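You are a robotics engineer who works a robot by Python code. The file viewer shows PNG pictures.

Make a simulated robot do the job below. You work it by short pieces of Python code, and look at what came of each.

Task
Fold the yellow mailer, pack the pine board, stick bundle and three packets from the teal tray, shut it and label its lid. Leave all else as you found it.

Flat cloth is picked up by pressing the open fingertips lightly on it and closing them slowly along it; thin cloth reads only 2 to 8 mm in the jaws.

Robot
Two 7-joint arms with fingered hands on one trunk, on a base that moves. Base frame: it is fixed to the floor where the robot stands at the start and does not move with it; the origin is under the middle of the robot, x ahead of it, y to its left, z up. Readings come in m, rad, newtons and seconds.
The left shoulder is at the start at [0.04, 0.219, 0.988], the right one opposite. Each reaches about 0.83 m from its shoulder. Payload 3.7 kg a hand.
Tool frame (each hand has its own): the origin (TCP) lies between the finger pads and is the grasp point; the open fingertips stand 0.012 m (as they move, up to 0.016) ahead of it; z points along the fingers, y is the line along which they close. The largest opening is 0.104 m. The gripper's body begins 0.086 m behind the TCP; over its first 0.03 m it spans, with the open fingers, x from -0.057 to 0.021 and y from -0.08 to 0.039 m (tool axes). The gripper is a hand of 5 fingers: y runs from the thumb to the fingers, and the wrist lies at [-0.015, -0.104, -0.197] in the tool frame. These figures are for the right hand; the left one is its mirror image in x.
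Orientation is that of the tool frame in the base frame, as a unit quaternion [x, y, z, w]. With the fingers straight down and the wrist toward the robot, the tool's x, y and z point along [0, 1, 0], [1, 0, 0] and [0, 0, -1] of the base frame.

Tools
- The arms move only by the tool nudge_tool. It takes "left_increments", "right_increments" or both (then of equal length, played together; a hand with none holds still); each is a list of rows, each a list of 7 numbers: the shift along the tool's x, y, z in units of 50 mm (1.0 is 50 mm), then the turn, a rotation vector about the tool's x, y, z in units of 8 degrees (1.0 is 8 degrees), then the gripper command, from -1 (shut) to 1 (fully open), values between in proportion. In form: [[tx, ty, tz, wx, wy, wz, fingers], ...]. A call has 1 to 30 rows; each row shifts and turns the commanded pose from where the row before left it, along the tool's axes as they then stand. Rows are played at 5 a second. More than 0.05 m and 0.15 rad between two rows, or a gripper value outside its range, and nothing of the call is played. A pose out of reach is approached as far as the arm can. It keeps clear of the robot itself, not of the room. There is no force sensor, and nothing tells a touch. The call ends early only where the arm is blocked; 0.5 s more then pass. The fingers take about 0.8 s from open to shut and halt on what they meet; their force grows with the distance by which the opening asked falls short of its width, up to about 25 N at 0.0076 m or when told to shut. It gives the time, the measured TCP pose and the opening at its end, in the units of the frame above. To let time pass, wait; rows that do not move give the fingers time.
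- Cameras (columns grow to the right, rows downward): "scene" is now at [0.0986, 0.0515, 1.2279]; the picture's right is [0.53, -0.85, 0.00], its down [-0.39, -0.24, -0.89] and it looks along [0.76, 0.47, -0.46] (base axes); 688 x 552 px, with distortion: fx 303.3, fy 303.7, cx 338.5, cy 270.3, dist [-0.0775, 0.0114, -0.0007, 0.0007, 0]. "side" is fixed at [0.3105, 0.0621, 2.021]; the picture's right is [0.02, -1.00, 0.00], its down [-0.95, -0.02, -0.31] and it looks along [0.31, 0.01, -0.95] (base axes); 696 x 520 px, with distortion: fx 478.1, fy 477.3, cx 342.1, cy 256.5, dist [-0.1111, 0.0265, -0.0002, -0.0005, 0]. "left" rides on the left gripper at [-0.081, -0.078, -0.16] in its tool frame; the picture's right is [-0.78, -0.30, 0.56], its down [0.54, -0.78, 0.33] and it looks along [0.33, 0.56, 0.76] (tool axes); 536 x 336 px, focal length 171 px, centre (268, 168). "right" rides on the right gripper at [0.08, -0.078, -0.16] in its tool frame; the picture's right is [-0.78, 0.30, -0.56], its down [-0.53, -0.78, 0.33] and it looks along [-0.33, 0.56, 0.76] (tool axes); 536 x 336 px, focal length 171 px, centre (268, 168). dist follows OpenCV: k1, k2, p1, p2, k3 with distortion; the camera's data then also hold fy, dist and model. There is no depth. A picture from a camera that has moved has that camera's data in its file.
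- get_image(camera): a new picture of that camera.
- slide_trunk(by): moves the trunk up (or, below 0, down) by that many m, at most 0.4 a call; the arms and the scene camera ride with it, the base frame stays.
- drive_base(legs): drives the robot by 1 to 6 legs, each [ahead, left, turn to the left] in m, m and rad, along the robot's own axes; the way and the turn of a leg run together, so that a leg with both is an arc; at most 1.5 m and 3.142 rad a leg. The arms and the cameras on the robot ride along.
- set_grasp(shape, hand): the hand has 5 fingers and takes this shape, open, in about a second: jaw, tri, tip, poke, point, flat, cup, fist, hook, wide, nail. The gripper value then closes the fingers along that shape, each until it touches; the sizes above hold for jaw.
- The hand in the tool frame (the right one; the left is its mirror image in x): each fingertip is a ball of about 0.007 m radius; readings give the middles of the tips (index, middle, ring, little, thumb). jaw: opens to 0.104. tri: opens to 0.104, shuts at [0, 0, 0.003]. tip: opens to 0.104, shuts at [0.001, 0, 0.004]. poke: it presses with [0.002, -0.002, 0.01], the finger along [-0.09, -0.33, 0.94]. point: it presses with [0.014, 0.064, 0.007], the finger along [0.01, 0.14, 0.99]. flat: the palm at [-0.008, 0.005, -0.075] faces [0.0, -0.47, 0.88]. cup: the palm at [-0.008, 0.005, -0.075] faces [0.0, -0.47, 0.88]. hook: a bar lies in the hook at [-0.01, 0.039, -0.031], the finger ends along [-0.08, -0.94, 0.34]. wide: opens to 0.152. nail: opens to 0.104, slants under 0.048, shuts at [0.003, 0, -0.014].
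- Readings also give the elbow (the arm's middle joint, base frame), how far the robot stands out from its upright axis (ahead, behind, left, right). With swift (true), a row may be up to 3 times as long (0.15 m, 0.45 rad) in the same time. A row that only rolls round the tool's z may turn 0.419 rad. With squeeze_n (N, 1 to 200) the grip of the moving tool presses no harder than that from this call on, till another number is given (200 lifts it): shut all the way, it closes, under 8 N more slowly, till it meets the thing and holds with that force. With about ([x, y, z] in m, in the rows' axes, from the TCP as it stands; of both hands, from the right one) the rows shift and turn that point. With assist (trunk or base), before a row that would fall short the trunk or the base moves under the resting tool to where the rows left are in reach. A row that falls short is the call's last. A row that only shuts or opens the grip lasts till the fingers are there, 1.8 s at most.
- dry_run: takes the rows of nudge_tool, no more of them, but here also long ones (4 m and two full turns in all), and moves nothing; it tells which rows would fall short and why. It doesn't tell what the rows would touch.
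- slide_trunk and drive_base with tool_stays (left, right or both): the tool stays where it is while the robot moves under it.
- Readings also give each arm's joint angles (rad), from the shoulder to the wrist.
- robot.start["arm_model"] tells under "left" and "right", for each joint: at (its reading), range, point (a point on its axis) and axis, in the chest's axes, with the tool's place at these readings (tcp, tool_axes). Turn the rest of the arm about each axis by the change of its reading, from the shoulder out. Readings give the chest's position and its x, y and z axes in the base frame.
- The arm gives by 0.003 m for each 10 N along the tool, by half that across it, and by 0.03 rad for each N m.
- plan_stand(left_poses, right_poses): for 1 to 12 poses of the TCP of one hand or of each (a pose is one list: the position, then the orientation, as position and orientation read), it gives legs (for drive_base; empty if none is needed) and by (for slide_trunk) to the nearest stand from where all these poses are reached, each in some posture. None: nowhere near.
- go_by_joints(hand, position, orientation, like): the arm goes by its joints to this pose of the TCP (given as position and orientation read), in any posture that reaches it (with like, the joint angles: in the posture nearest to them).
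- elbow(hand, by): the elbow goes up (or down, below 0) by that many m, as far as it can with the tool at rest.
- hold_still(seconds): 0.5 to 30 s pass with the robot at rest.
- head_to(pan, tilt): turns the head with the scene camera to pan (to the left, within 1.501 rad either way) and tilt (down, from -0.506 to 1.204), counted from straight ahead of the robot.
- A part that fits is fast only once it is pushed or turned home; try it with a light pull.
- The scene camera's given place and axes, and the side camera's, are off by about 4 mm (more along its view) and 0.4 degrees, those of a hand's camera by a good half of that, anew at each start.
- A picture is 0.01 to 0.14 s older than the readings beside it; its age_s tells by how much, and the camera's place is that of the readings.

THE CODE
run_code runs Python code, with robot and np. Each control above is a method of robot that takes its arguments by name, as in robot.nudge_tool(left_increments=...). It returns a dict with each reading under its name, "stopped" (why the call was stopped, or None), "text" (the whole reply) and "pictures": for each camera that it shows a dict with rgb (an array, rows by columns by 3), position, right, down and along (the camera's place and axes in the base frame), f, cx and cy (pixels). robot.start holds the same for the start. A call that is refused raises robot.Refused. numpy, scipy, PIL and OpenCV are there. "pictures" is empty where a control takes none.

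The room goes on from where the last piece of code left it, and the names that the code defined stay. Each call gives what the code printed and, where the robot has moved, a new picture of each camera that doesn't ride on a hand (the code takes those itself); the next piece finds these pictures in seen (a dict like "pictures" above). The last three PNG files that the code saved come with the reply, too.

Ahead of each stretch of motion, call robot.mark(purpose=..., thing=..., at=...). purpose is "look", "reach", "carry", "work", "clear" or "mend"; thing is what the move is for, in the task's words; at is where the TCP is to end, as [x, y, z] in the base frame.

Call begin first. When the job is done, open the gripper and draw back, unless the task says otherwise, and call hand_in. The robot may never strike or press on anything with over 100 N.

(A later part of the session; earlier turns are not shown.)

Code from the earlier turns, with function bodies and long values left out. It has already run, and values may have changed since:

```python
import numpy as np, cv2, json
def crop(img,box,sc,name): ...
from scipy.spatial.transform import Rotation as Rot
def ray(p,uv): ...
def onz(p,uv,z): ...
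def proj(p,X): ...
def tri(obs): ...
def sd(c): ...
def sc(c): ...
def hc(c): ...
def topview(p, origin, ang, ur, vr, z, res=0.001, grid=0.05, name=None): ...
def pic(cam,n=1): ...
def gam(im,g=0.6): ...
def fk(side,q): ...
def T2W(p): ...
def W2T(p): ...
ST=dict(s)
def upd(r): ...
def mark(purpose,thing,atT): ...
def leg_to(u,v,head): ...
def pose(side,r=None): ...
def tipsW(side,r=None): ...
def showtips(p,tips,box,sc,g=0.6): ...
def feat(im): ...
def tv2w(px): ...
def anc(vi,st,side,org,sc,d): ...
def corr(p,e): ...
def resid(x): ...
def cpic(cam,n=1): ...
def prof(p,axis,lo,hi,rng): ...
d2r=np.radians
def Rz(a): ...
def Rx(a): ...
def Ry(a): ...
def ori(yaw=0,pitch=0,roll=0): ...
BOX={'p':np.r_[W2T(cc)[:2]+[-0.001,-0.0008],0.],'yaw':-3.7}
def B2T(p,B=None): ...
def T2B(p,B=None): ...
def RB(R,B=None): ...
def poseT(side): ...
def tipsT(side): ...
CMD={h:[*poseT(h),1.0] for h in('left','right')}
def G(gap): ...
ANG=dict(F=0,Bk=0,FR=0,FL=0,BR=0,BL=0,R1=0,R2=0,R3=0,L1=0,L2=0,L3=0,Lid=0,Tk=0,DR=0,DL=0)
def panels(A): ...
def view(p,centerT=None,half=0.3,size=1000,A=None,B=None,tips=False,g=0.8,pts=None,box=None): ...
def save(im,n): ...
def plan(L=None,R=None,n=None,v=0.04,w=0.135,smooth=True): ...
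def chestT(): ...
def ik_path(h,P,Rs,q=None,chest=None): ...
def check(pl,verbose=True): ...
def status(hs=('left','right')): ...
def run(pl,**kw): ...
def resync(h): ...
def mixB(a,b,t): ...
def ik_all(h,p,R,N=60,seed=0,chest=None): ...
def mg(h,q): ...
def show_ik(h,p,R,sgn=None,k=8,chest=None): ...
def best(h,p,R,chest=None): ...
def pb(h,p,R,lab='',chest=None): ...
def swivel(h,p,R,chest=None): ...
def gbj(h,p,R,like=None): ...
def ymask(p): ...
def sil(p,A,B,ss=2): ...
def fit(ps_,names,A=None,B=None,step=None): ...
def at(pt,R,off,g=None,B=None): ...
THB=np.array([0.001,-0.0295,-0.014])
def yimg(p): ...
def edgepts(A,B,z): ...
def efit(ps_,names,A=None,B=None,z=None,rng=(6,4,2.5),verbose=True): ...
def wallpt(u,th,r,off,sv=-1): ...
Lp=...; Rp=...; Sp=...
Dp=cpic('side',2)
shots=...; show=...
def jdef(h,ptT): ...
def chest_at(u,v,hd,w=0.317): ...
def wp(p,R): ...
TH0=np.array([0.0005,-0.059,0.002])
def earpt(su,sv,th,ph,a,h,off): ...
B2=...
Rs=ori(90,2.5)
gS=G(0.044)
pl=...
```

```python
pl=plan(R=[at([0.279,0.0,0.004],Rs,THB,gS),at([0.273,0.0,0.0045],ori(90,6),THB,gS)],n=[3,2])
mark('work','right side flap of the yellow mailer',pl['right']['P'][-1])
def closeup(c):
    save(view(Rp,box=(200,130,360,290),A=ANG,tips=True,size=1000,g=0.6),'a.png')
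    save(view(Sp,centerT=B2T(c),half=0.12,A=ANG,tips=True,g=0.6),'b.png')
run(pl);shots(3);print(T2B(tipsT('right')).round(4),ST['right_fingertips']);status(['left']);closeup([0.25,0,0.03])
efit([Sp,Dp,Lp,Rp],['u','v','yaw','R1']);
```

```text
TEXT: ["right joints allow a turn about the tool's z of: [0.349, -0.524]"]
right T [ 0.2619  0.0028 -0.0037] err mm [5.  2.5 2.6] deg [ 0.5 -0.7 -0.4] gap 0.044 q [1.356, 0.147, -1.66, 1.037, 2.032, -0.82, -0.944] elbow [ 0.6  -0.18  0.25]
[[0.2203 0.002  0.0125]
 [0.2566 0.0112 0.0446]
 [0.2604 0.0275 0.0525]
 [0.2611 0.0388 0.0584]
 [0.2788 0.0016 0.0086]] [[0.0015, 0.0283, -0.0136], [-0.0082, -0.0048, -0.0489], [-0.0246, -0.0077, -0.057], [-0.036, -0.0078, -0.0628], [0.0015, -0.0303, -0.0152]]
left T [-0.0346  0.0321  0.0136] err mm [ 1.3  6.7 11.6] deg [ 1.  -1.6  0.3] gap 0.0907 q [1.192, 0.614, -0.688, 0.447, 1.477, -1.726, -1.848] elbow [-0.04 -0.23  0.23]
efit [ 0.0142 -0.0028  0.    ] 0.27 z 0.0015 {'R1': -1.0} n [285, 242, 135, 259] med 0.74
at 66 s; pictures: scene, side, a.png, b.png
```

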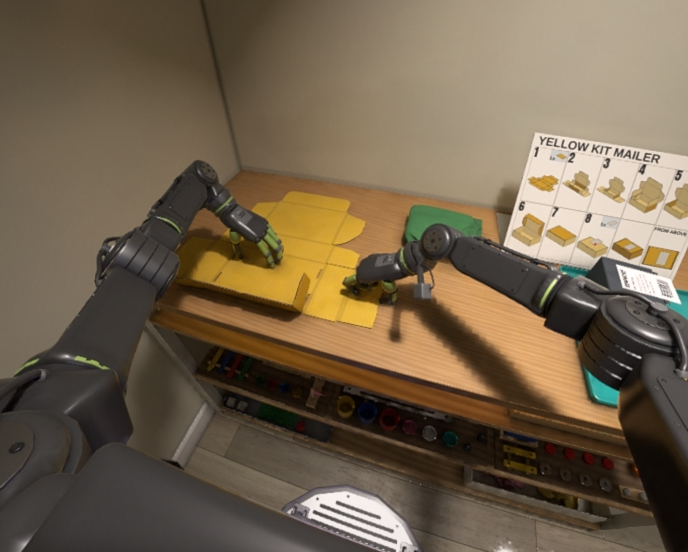

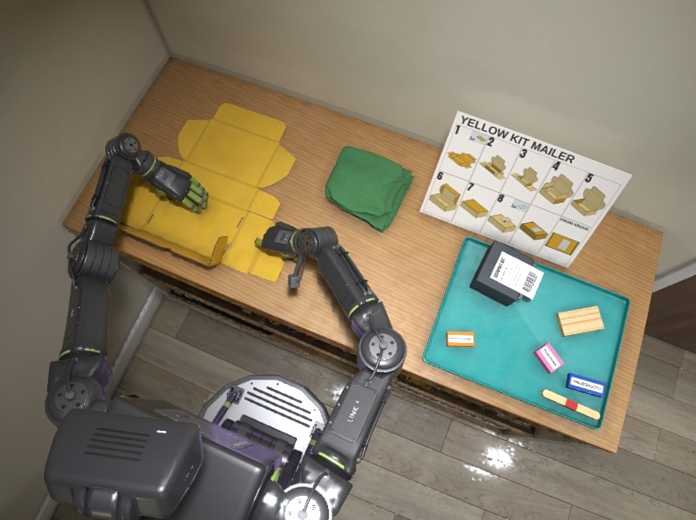

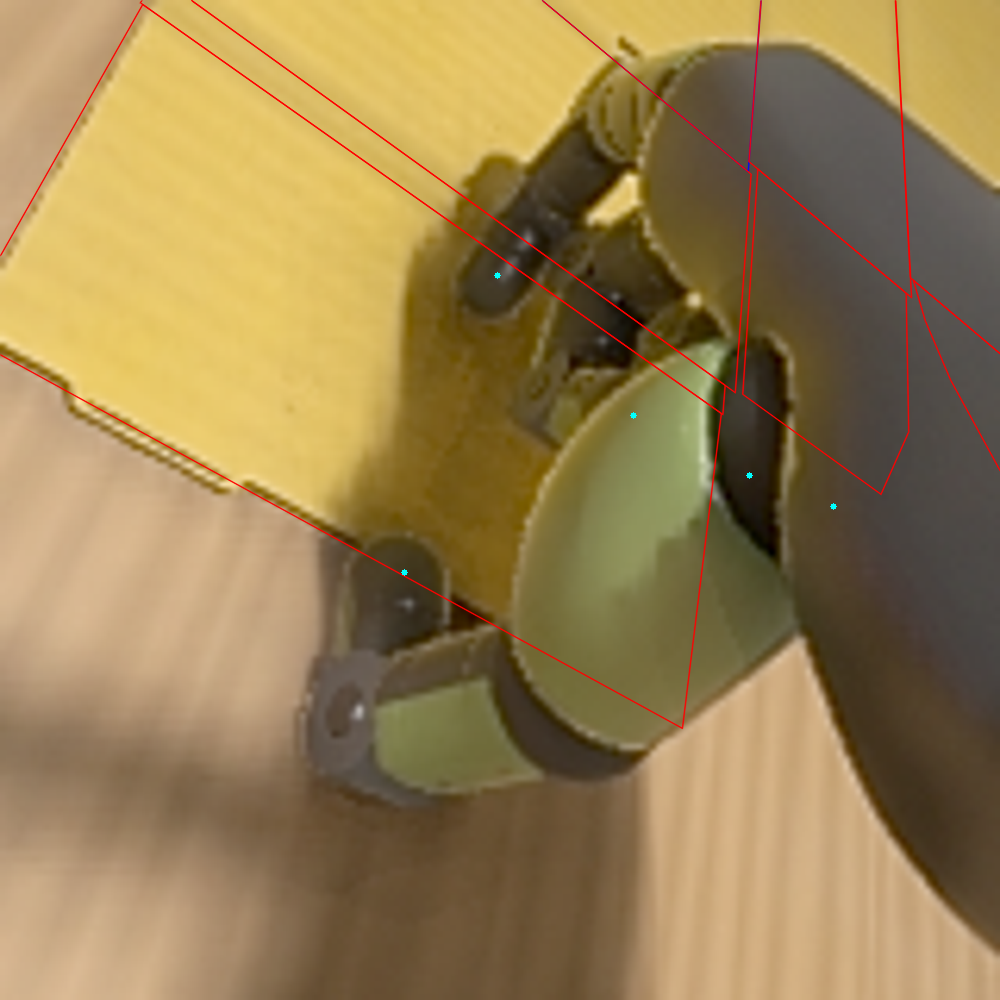

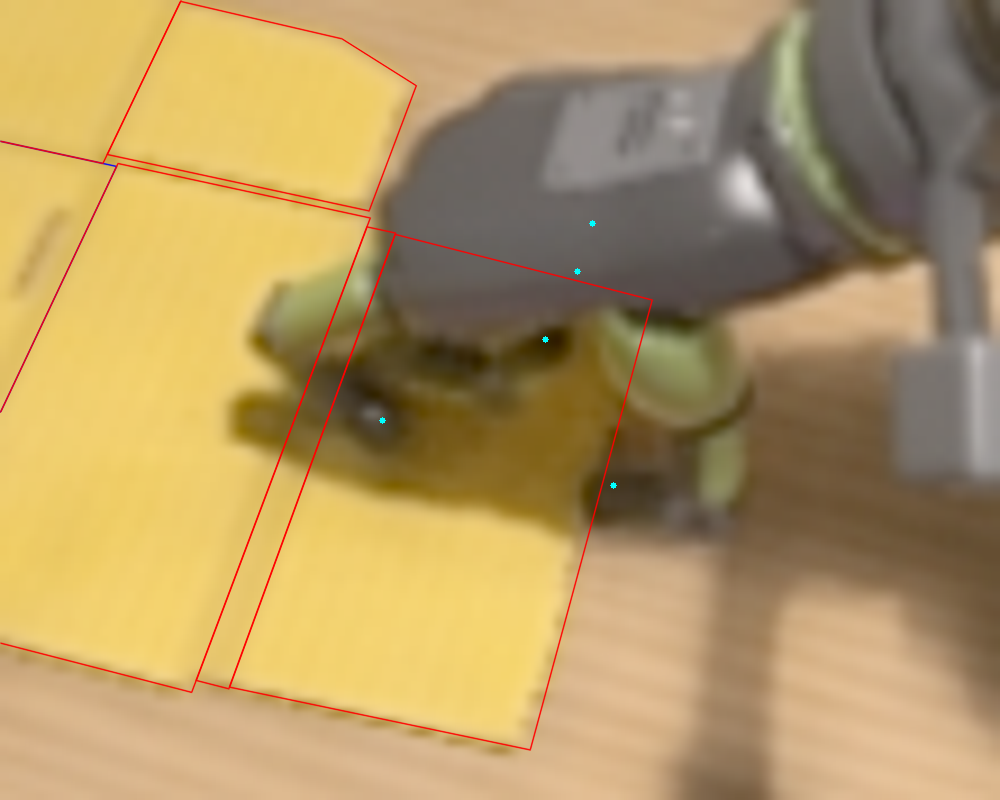

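```python
pl=plan(R=[at([0.273,0.0,0.012],ori(90,9),THB,gS),at([0.2725,0.0,0.024],ori(90,15),THB,gS)],n=[2,2])
run(pl);shots(3);print(T2B(tipsT('right')).round(4),ST['right_fingertips']);closeup([0.25,0,0.03])
efit([Sp,Dp,Lp,Rp],['u','v','yaw','R1'],A=dict(ANG,R1=3),rng=(10,6,3));
```

```text
TEXT: ["right joints allow a turn about the tool's z of: [0.349, -0.698]"]
right T [0.259  0.0019 0.017 ] err mm [ 3.9  1.7 -1.1] deg [ 0.2 -0.2 -0.1] gap 0.0438 q [1.306, 0.223, -1.566, 1.1, 2.128, -0.785, -1.061] elbow [ 0.62 -0.18  0.23]
[[0.2194 0.0017 0.0378]
 [0.2601 0.0112 0.0615]
 [0.2652 0.028  0.0696]
 [0.2682 0.0377 0.0746]
 [0.2763 0.0008 0.0244]] [[0.0009, 0.0294, -0.0138], [-0.0088, -0.0039, -0.047], [-0.0256, -0.0067, -0.0561], [-0.0354, -0.0083, -0.0616], [0.0017, -0.029, -0.0153]]
efit [ 0.0111 -0.0026  0.    ] -0.15 z 0.0015 {'R1': 5.3} n [304, 233, 125, 280] med 0.81
at 67 s; pictures: scene, side, a.png, b.png
```

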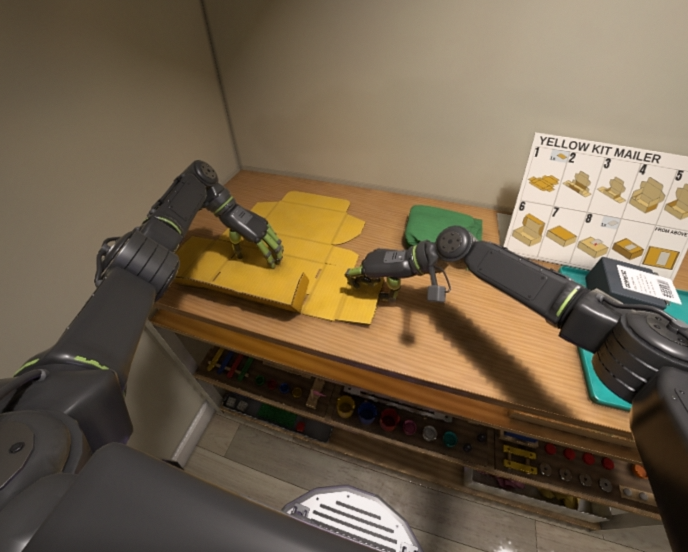

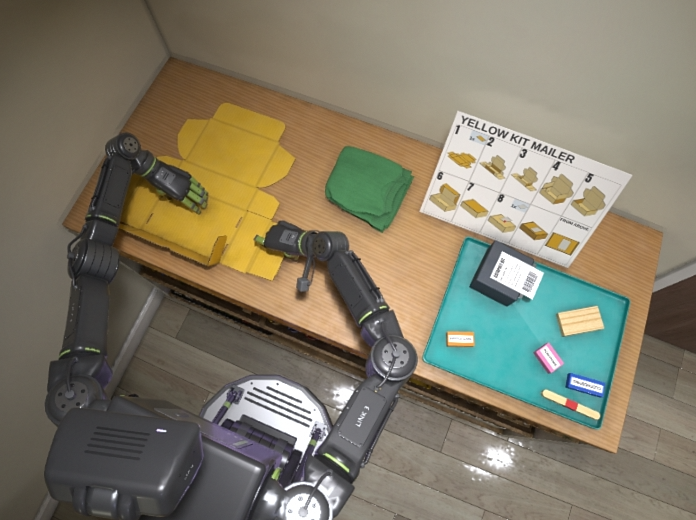

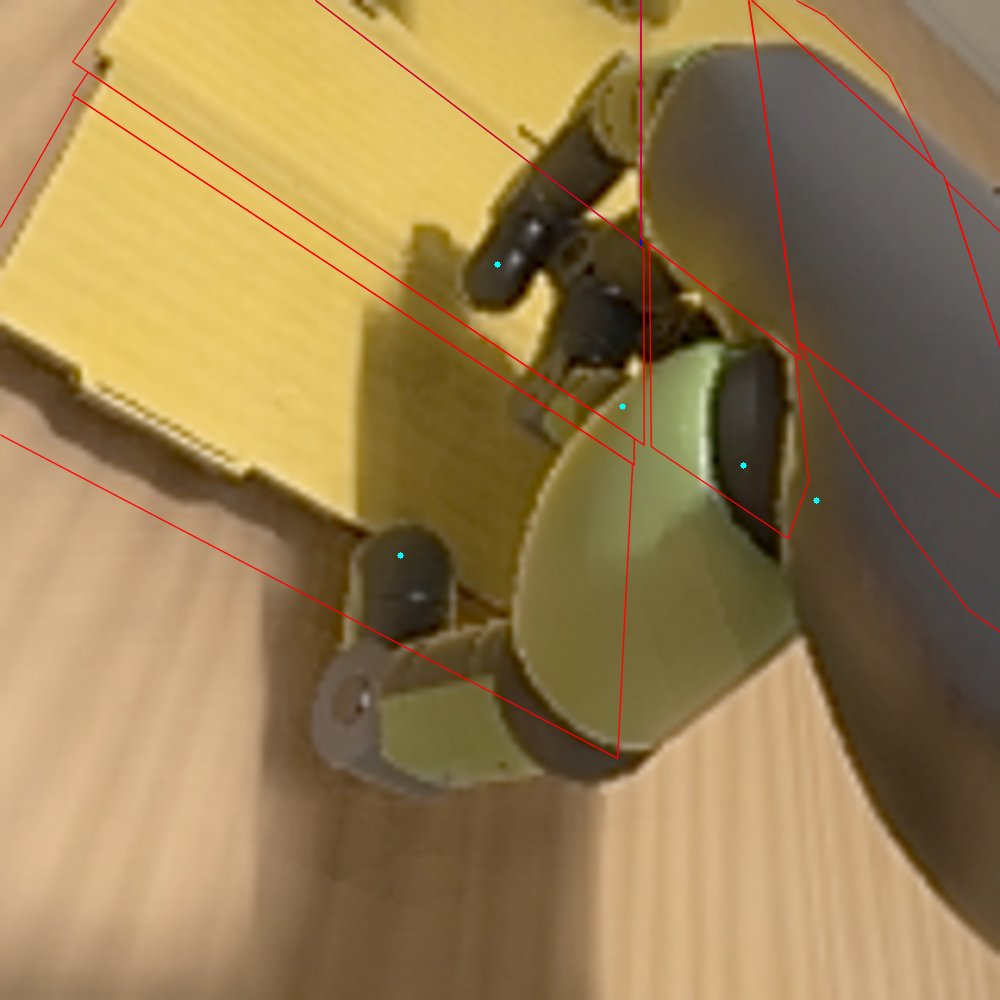

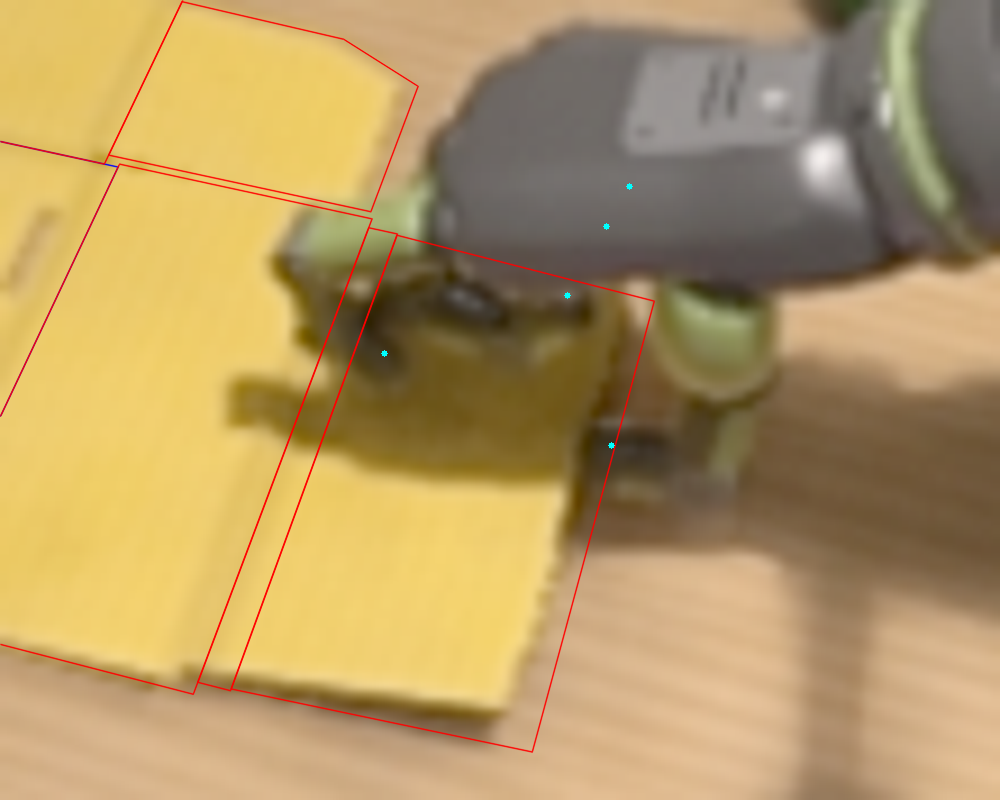

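```python
A2,B2,z2=efit([Sp,Dp,Lp,Rp],['u','v','yaw','R1','R2','R3'],A=dict(ANG,R1=2,R2=5,R3=5),B={'p':np.array([0.011,-0.0026,0]),'yaw':-0.1});BOX.update(B2)
pl=plan(R=[at([0.270,0.0,0.042],ori(90,25),THB,gS),at([0.259,0.0,0.064],ori(90,35),THB,gS),at([0.238,0.0,0.072],ori(90,36),THB,gS)],n=[2,2,2])
if check(pl):
    run(pl);shots(3);print(T2B(tipsT('right')).round(4))
    A2,B2,z2=efit([Sp,Dp,Lp,Rp],['u','v','yaw','R1','R2','R3'],A=dict(ANG,R1=22,R2=15,R3=15),rng=(14,8,5,3));show(A2,B2)
```

```text
efit [ 0.0113 -0.0025  0.    ] -0.1 z 0.0015 {'R1': 0.6, 'R2': 15.3, 'R3': -6.4} n [281, 230, 111, 255] med 0.7
right 6 rows; ik err 0.0002 q end [ 1.16  0.23 -1.31  1.12  2.31 -0.75 -1.29] elbow min u,w 0.621 0.193 max v -0.179 wrist min u,w 0.407 0.171
dry: every row is in reach
TEXT: ["right joints allow a turn about the tool's z of: [1.222, -0.873]"]
right T [ 0.2191 -0.0019  0.0783] err mm [ 1.9 -0.1  0.3] deg [ 0.4 -0.1 -0.4] gap 0.0433 q [1.157, 0.239, -1.312, 1.136, 2.311, -0.742, -1.297] elbow [ 0.63 -0.19  0.2 ]
[[ 1.921e-01 -1.000e-04  1.067e-01]
 [ 2.386e-01  9.300e-03  1.141e-01]
 [ 2.463e-01  2.600e-02  1.200e-01]
 [ 2.509e-01  3.570e-02  1.236e-01]
 [ 2.407e-01 -8.000e-04  7.240e-02]]
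efit [ 0.005  -0.0038  0.    ] -1.07 z 0.0015 {'R1': 32.5, 'R2': -61.1, 'R3': 66.7} n [288, 214, 128, 365] med 0.98
at 69 s; pictures: scene, side, a.png, b.png, c.png
```

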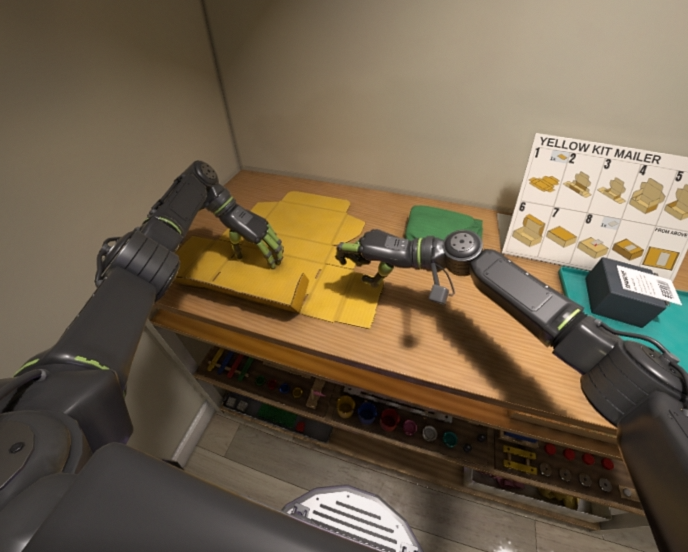

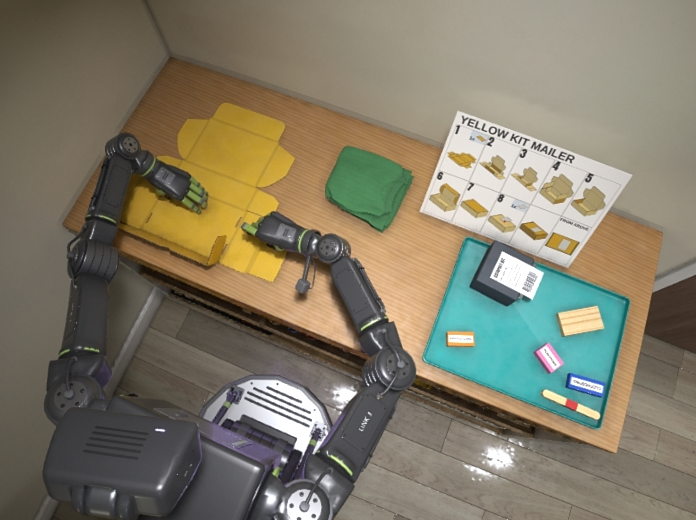

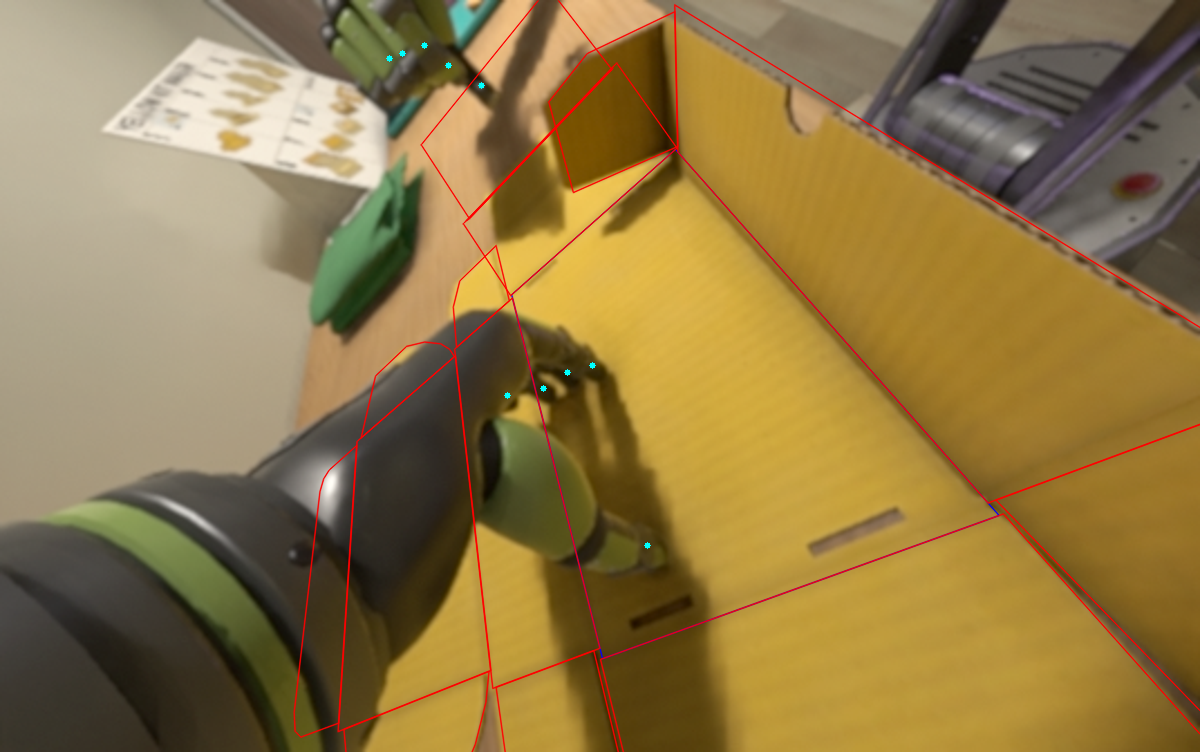

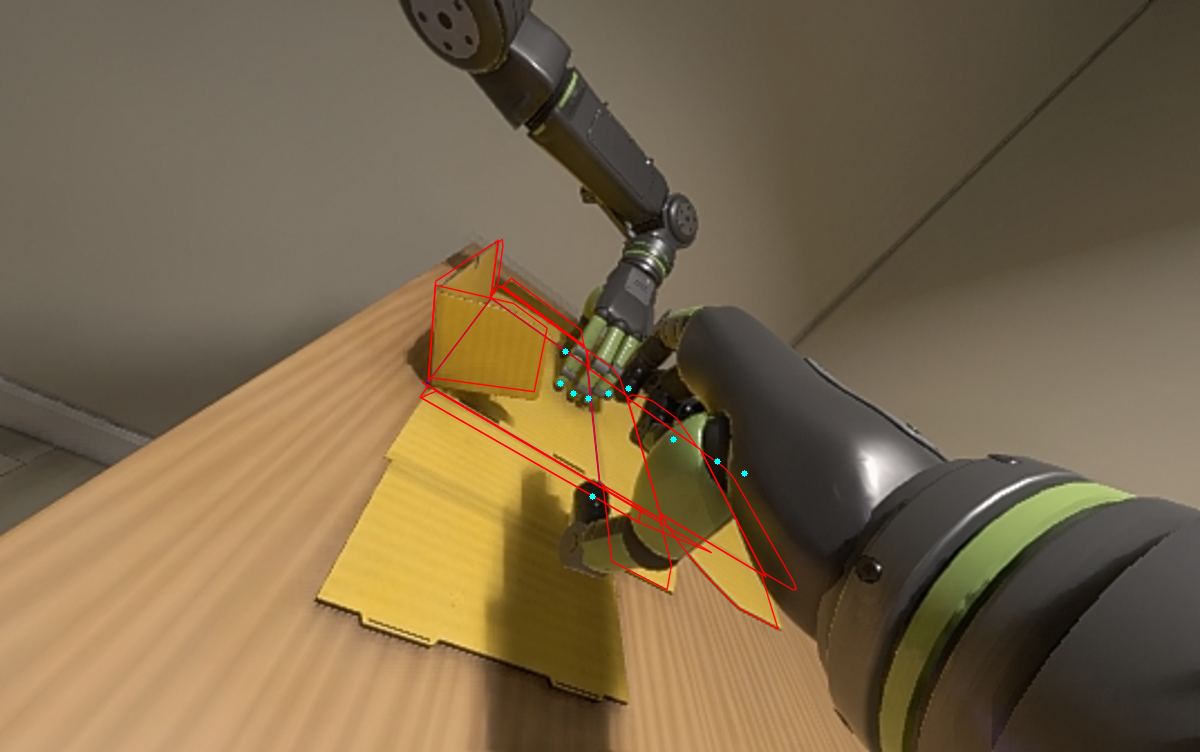

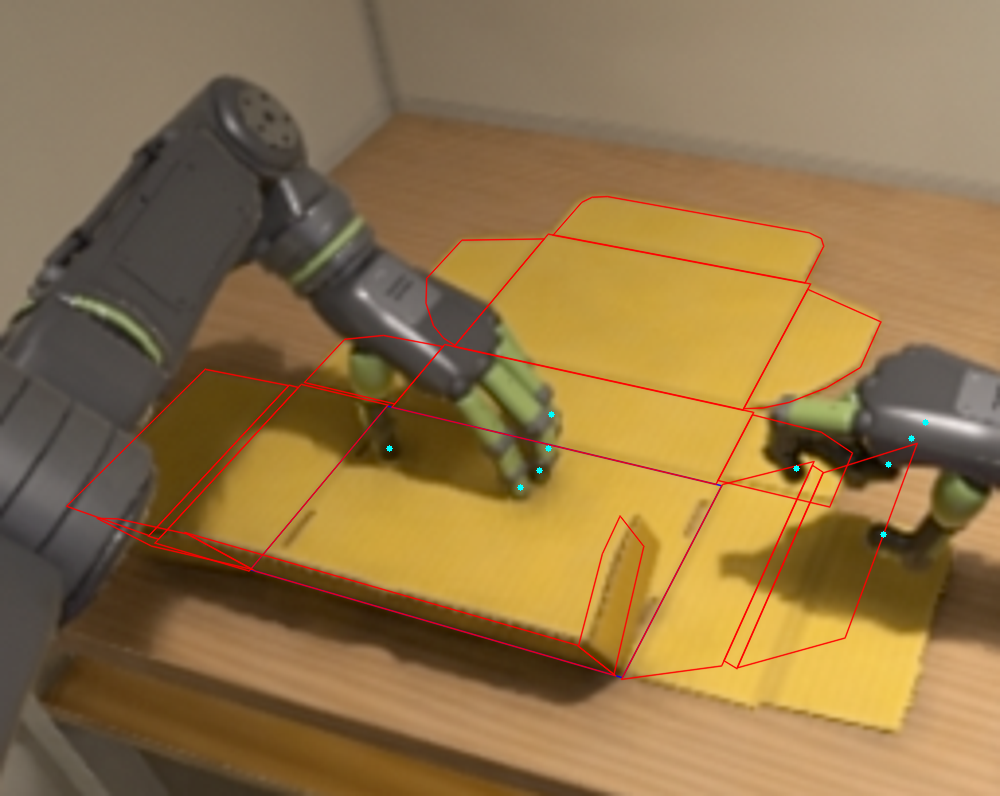

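```python
A2,B2,z2=efit([Sp,Dp,Lp,Rp],['u','v','yaw','R1','R2','F'],A=dict(ANG,R1=1,R2=1,R3=0),rng=(8,5,3));show(A2,B2,'RS')
for ps_ in ([Rp],[Sp,Dp]): efit(ps_,['u','v','yaw','R2'],A=A2,B=B2,rng=(4,3))
save(view(Rp,box=(120,230,300,330),size=1200,g=0.7),'c.png')
status();print(ST['left_fingertips'])
```

```text
efit [ 0.0082 -0.0028  0.    ] -0.54 z 0.0015 {'R1': 0.7, 'R2': -2.6, 'F': 66.5} n [279, 226, 118, 383] med 0.8
efit [ 0.0116 -0.0018  0.    ] -0.46 z 0.0015 {'R2': 2.1} n [379] med 1.04
efit [ 0.0093 -0.0038  0.    ] -0.2 z 0.0015 {'R2': -1.5} n [315, 229] med 0.6
left T [-0.036   0.0307  0.0145] err mm [-0.1  5.4 12.5] deg [ 0.9 -1.9  0.1] gap 0.0918 q [1.19, 0.613, -0.686, 0.447, 1.478, -1.726, -1.85] elbow [-0.04 -0.23  0.23]
right T [ 0.2191 -0.0019  0.0783] err mm [ 1.9 -0.1  0.3] deg [ 0.4 -0.1 -0.4] gap 0.0433 q [1.157, 0.239, -1.312, 1.136, 2.311, -0.742, -1.297] elbow [ 0.63 -0.19  0.2 ]
[[-0.0059, 0.05, 0.0046], [0.0109, 0.0554, 0.0038], [0.0282, 0.0539, 0.0002], [0.0428, 0.0517, -0.0159], [0.0001, -0.0496, 0.0051]]
at 69 s; pictures: a.png, b.png, c.png
```

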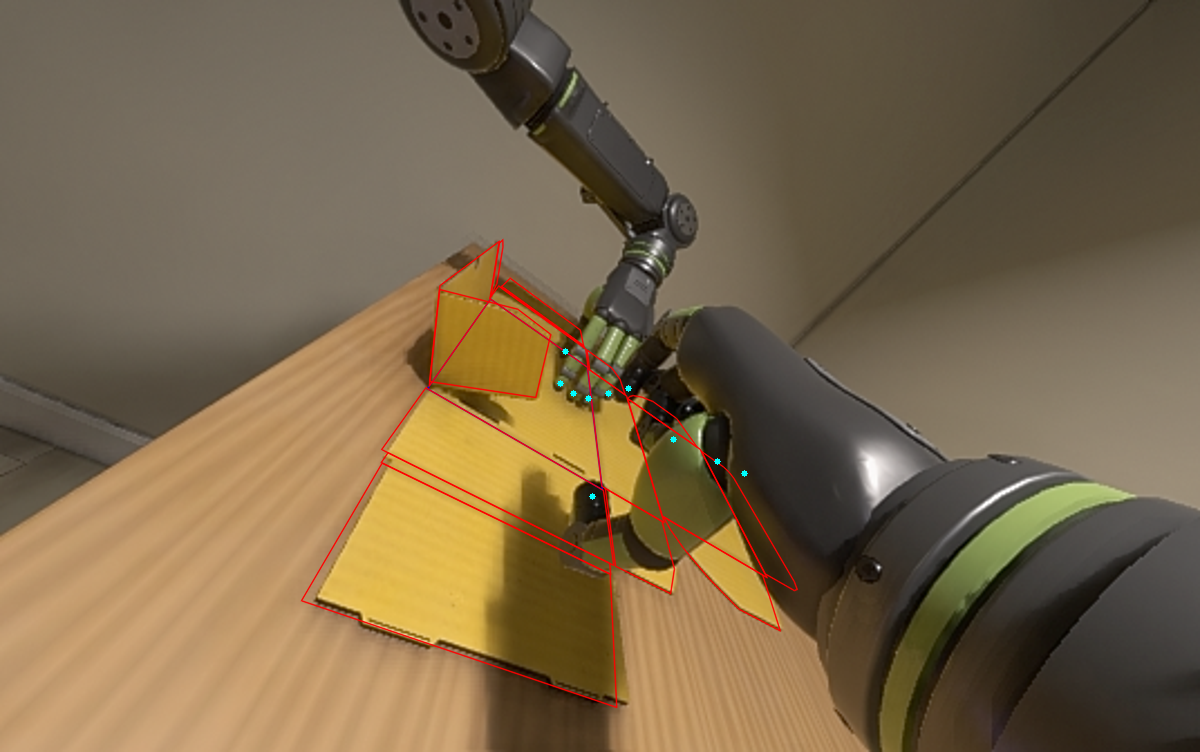

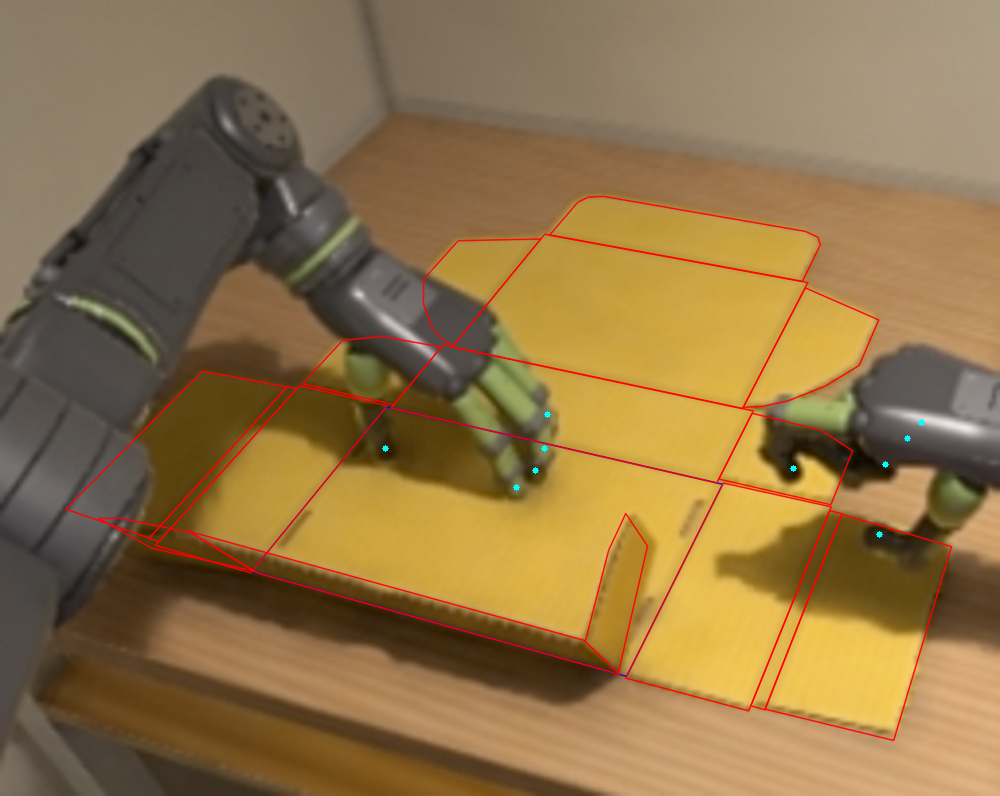

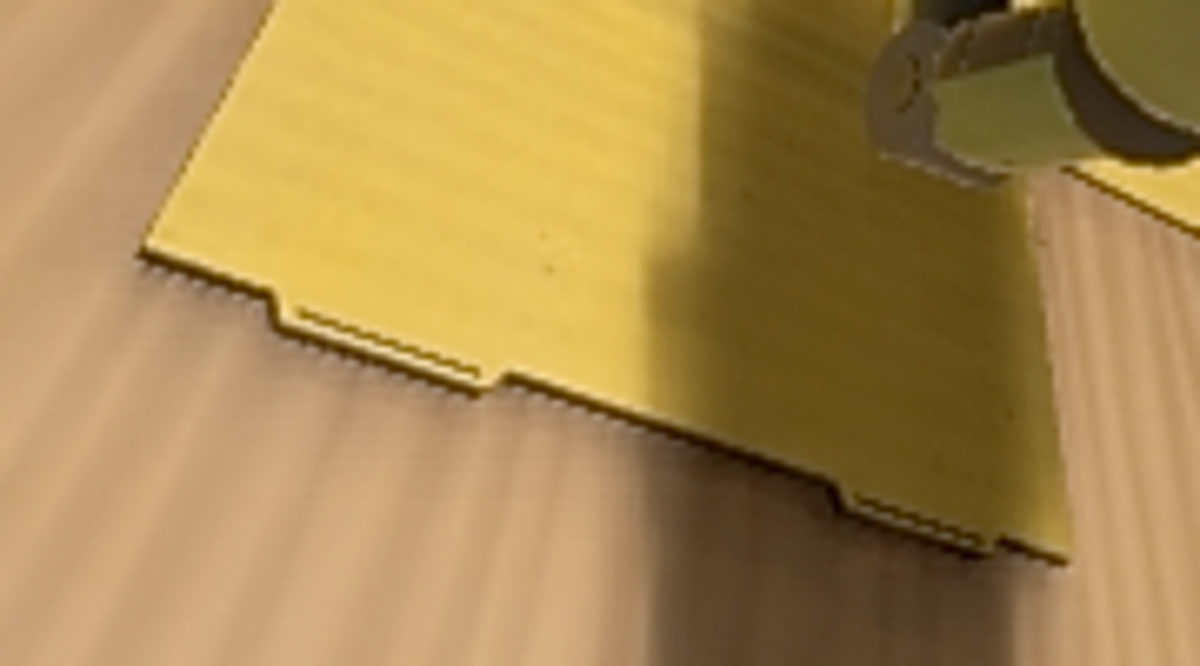

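```python
BOX.update({'p':np.array([0.009,-0.003,0.]),'yaw':-0.4})
LI=np.array([-0.0057,0.0525,0.004]);RL=ori(-90,0)
pc=np.array([0.109,-0.074,0.017]);tgt=np.array([0.258,-0.183,0])-B2T([0.1203,-0.0793,0])+[0.004,-0.004,0]
w0=(CMD['left'][0]+[0,0,0.022],RB(RL),0.2);w1=at(pc+[-0.012,0.012,0.003],RL,LI,0.2);w2=at(pc,RL,LI,0.2);w3=(w2[0]+tgt*0.5,Rz(1.5)@w2[1],0.2);w4=(w2[0]+tgt,Rz(2.5)@w2[1],0.2)
rw=lambda p,pt:(np.array(p)-ori(90,pt)@THB,ori(90,pt),gS)
pl=plan(L=[w0,w1,w2],R=[rw([0.28,0.0,0.075],30),rw([0.345,0.01,0.07],15),rw([0.35,0.012,0.066],13)],n=[2,4,1])
mark('reach','yellow mailer',w2[0])
if check(pl):
    run(pl)
    pl=plan(L=[w3,w4],R=[rw([0.35,0.014,0.058],10),rw([0.35,0.016,0.05],8)],n=[4,4])
    mark('carry','yellow mailer',w4[0])
    if check(pl):
        run(pl);shots()
        A2,B2=fit([Sp,Dp],['u','v','yaw'],B={'p':np.array([0.13,-0.11,0]),'yaw':4.})
        A2,B2,z2=efit([Sp,Dp,Lp,Rp],['u','v','yaw','F','FR'],B=B2);show(A2,B2,'SRD',half=0.38)
```

```text
left 7 rows; ik err 0.0002 q end [ 0.68  0.87 -0.52  1.51  1.64 -1.59 -1.23] elbow min u,w -0.101 0.165 max v -0.234 wrist min u,w -0.14 0.203
right 7 rows; ik err 0.0002 q end [ 1.39  0.36 -1.55  1.18  2.15 -0.89 -1.04] elbow min u,w 0.626 0.196 max v -0.183 wrist min u,w 0.418 0.176
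dry: every row is in reach
TEXT: ["left joints allow a turn about the tool's z of: [2.094, -2.443]", "right joints allow a turn about the tool's z of: [0.524, -0.873]"]
left T [ 0.0667 -0.0667  0.0297] err mm [1.7 5.  8.7] deg [ 1.2 -1.2  0.1] gap 0.0902 q [0.691, 0.873, -0.506, 1.508, 1.649, -1.585, -1.225] elbow [-0.1  -0.34  0.17]
right T [0.3214 0.0128 0.0591] err mm [ 3.3 -0.2  0.1] deg [ 0.5  0.1 -0.5] gap 0.0433 q [1.374, 0.375, -1.532, 1.201, 2.129, -0.881, -1.033] elbow [ 0.67 -0.19  0.26]
left 8 rows; ik err 0.0002 q end [ 0.48  0.87 -0.57  2.11  1.46 -1.39 -0.69] elbow min u,w -0.107 0.137 max v -0.338 wrist min u,w -0.039 0.218
right 8 rows; ik err 0.0002 q end [ 1.39  0.31 -1.59  1.13  2.09 -0.91 -1.  ] elbow min u,w 0.652 0.259 max v -0.177 wrist min u,w 0.45 0.221
dry: every row is in reach
TEXT: ["left joints allow a turn about the tool's z of: [2.967, -1.745]", "right joints allow a turn about the tool's z of: [0.524, -0.698]"]
left T [ 0.2004 -0.1712  0.0326] err mm [ 2.2  4.4 11.6] deg [ 1.2 -1.4  0. ] gap 0.0901 q [0.517, 0.888, -0.583, 2.119, 1.489, -1.363, -0.686] elbow [-0.1  -0.37  0.14]
right T [0.3199 0.0159 0.0398] err mm [ 1.1 -1.1 -0.4] deg [ 0.6  0.3 -0.2] gap 0.0433 q [1.389, 0.325, -1.574, 1.15, 2.079, -0.904, -0.998] elbow [ 0.66 -0.18  0.26]
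fit [ 0.1286 -0.105   0.    ] 5.26 {}
efit [ 0.1298 -0.1031  0.    ] 5.68 z 0.0015 {'F': 66.0, 'FR': 98.1} n [319, 253, 95, 210] med 0.7
at 74 s; pictures: scene, side, a.png, b.png, c.png
```

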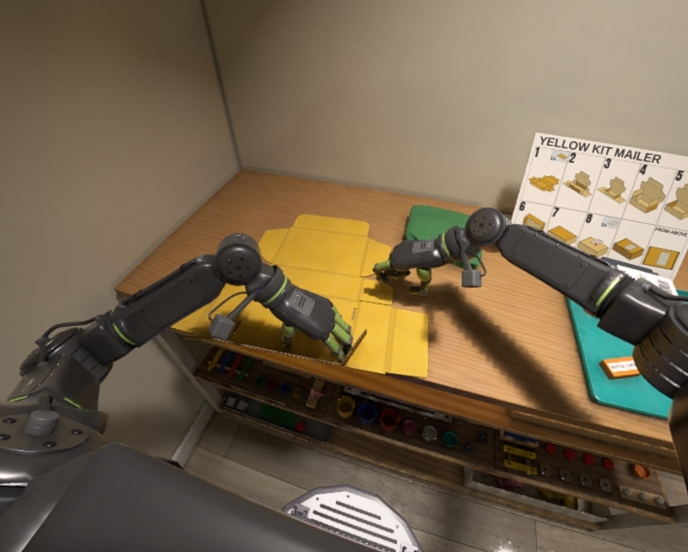

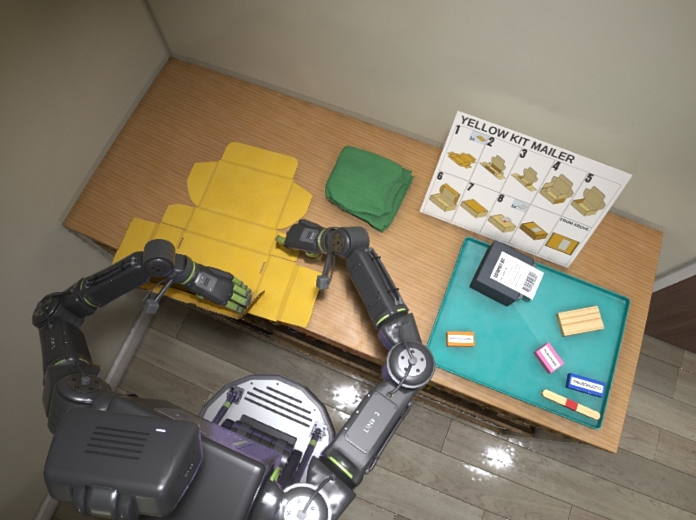

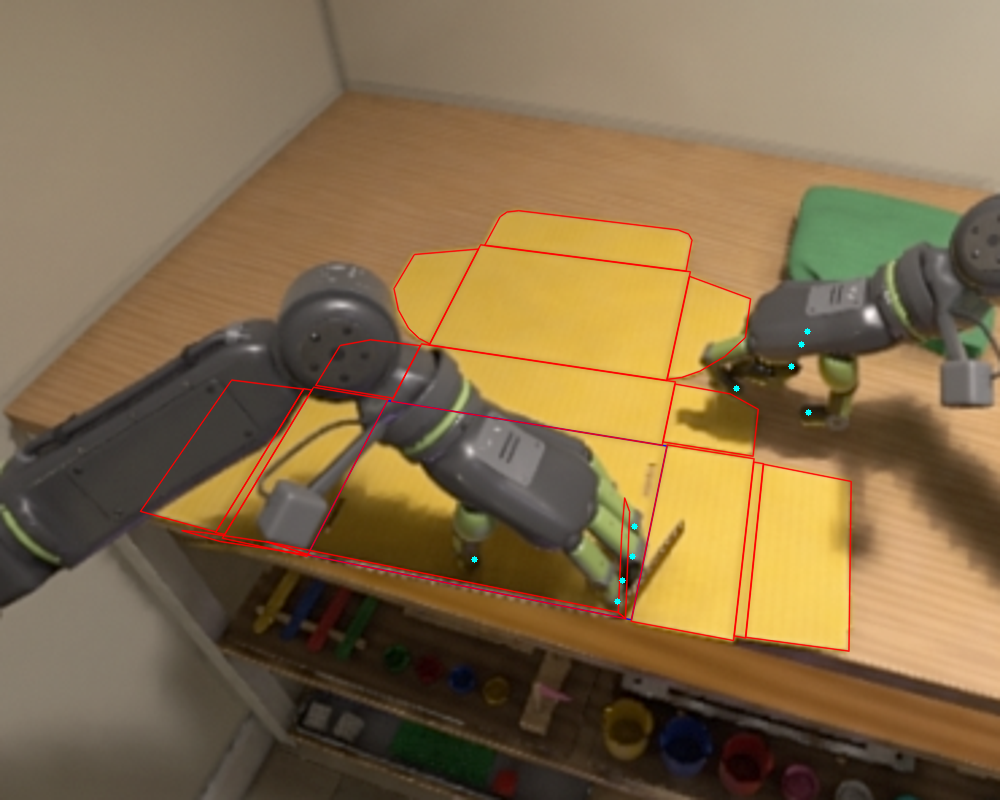

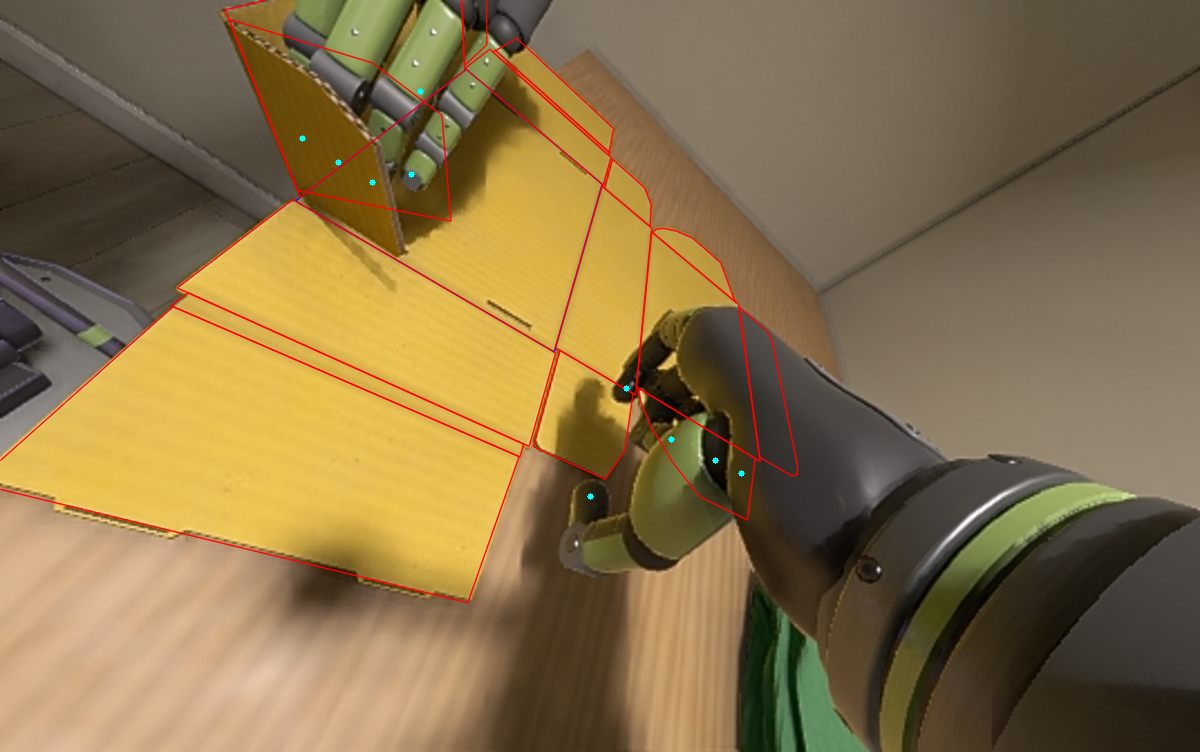

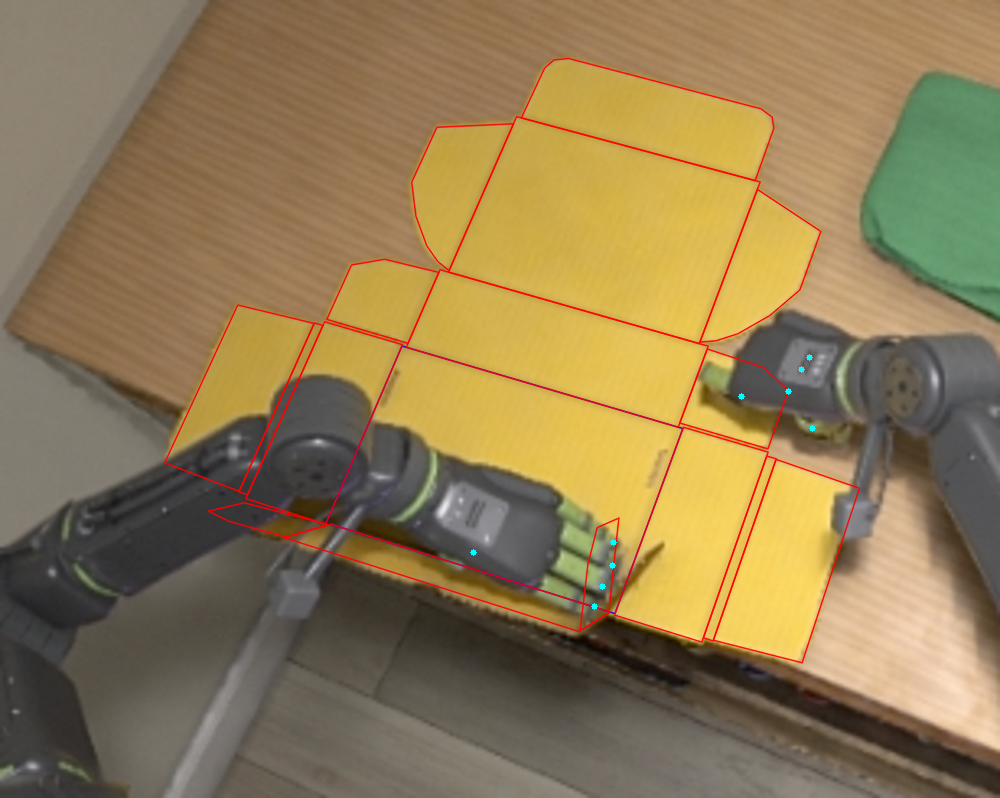

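```python
BOX.update(B2);ANG.update(F=66,FR=96)
CMD['left'][0]=CMD['left'][0]+np.array([2,4.5,10.5])/1000;CMD['left'][1]=Rot.from_rotvec(d2r([1.2,-1.3,0])).as_matrix()@CMD['left'][1]
_run=run
def run(pl,**kw):
    ok=_run(pl,**kw)
    if not ok: resync('left');resync('right');print('both resynced')
    return ok
Be={'p':np.array([0.128,-0.119,0.]),'yaw':3.6}
w1=(CMD['left'][0]+[-0.002,-0.022,0],Rz(-1.5)@CMD['left'][1],0.2)
pl=plan(L=[w1],n=[3]);run(pl)
pl=plan(L=[(w1[0]+[-0.03,0.03,0.0],RB(ori(-90,-1),Be),0.2),(B2T([-0.03,0.010,0.028],Be),RB(ori(-90,-1.8),Be),0.2)],n=[2,3])
mark('reach','yellow mailer',B2T([-0.03,0.010,0.012],Be))
if check(pl):
    run(pl);shots()
    A2,B2,z2=efit([Sp,Dp,Lp,Rp],['u','v','yaw','F','FR'],B=Be,rng=(8,5,3));show(A2,B2,'SRD',half=0.38);BOX.update(B2)
    print(B2T([[0.2755,-0.073,0],[-0.2755,-0.073,0],[0.1955,0.11,0]]).round(3),T2B(tipsT('left')).round(4))
```

```text
TEXT: ["left joints allow a turn about the tool's z of: [3.142, -0.873]"]
left T [ 0.1962 -0.192   0.0329] err mm [-2.1  1.   1.4] deg [-0.1 -0.1  0.3] gap 0.0901 q [0.468, 0.934, -0.565, 2.185, 1.503, -1.342, -0.684] elbow [-0.11 -0.38  0.15]
left 5 rows; ik err 0.0002 q end [ 0.59  0.96 -0.52  1.78  1.62 -1.47 -0.99] elbow min u,w -0.118 0.149 max v -0.365 wrist min u,w -0.001 0.227
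dry: every row is in reach
TEXT: ["left joints allow a turn about the tool's z of: [2.443, -2.094]"]
left T [ 0.0963 -0.1105  0.0281] err mm [-1.2  0.4  0.1] deg [-0.3 -0.1  0.2] gap 0.0901 q [0.595, 0.956, -0.525, 1.778, 1.623, -1.478, -0.984] elbow [-0.12 -0.37  0.17]
efit [ 0.1337 -0.1192  0.    ] 2.32 z 0.0015 {'F': 66.5, 'FR': 69.9} n [312, 253, 121, 231] med 0.65
[[ 0.412 -0.181  0.   ]
 [-0.139 -0.203  0.   ]
 [ 0.325 -0.001  0.   ]] [[ 0.016   0.0063  0.0227]
 [ 0.0141  0.0226  0.0228]
 [ 0.0161  0.0398  0.0262]
 [ 0.014   0.0544  0.0423]
 [-0.0906  0.009   0.0272]]
at 76 s; pictures: scene, side, a.png, b.png, c.png
```

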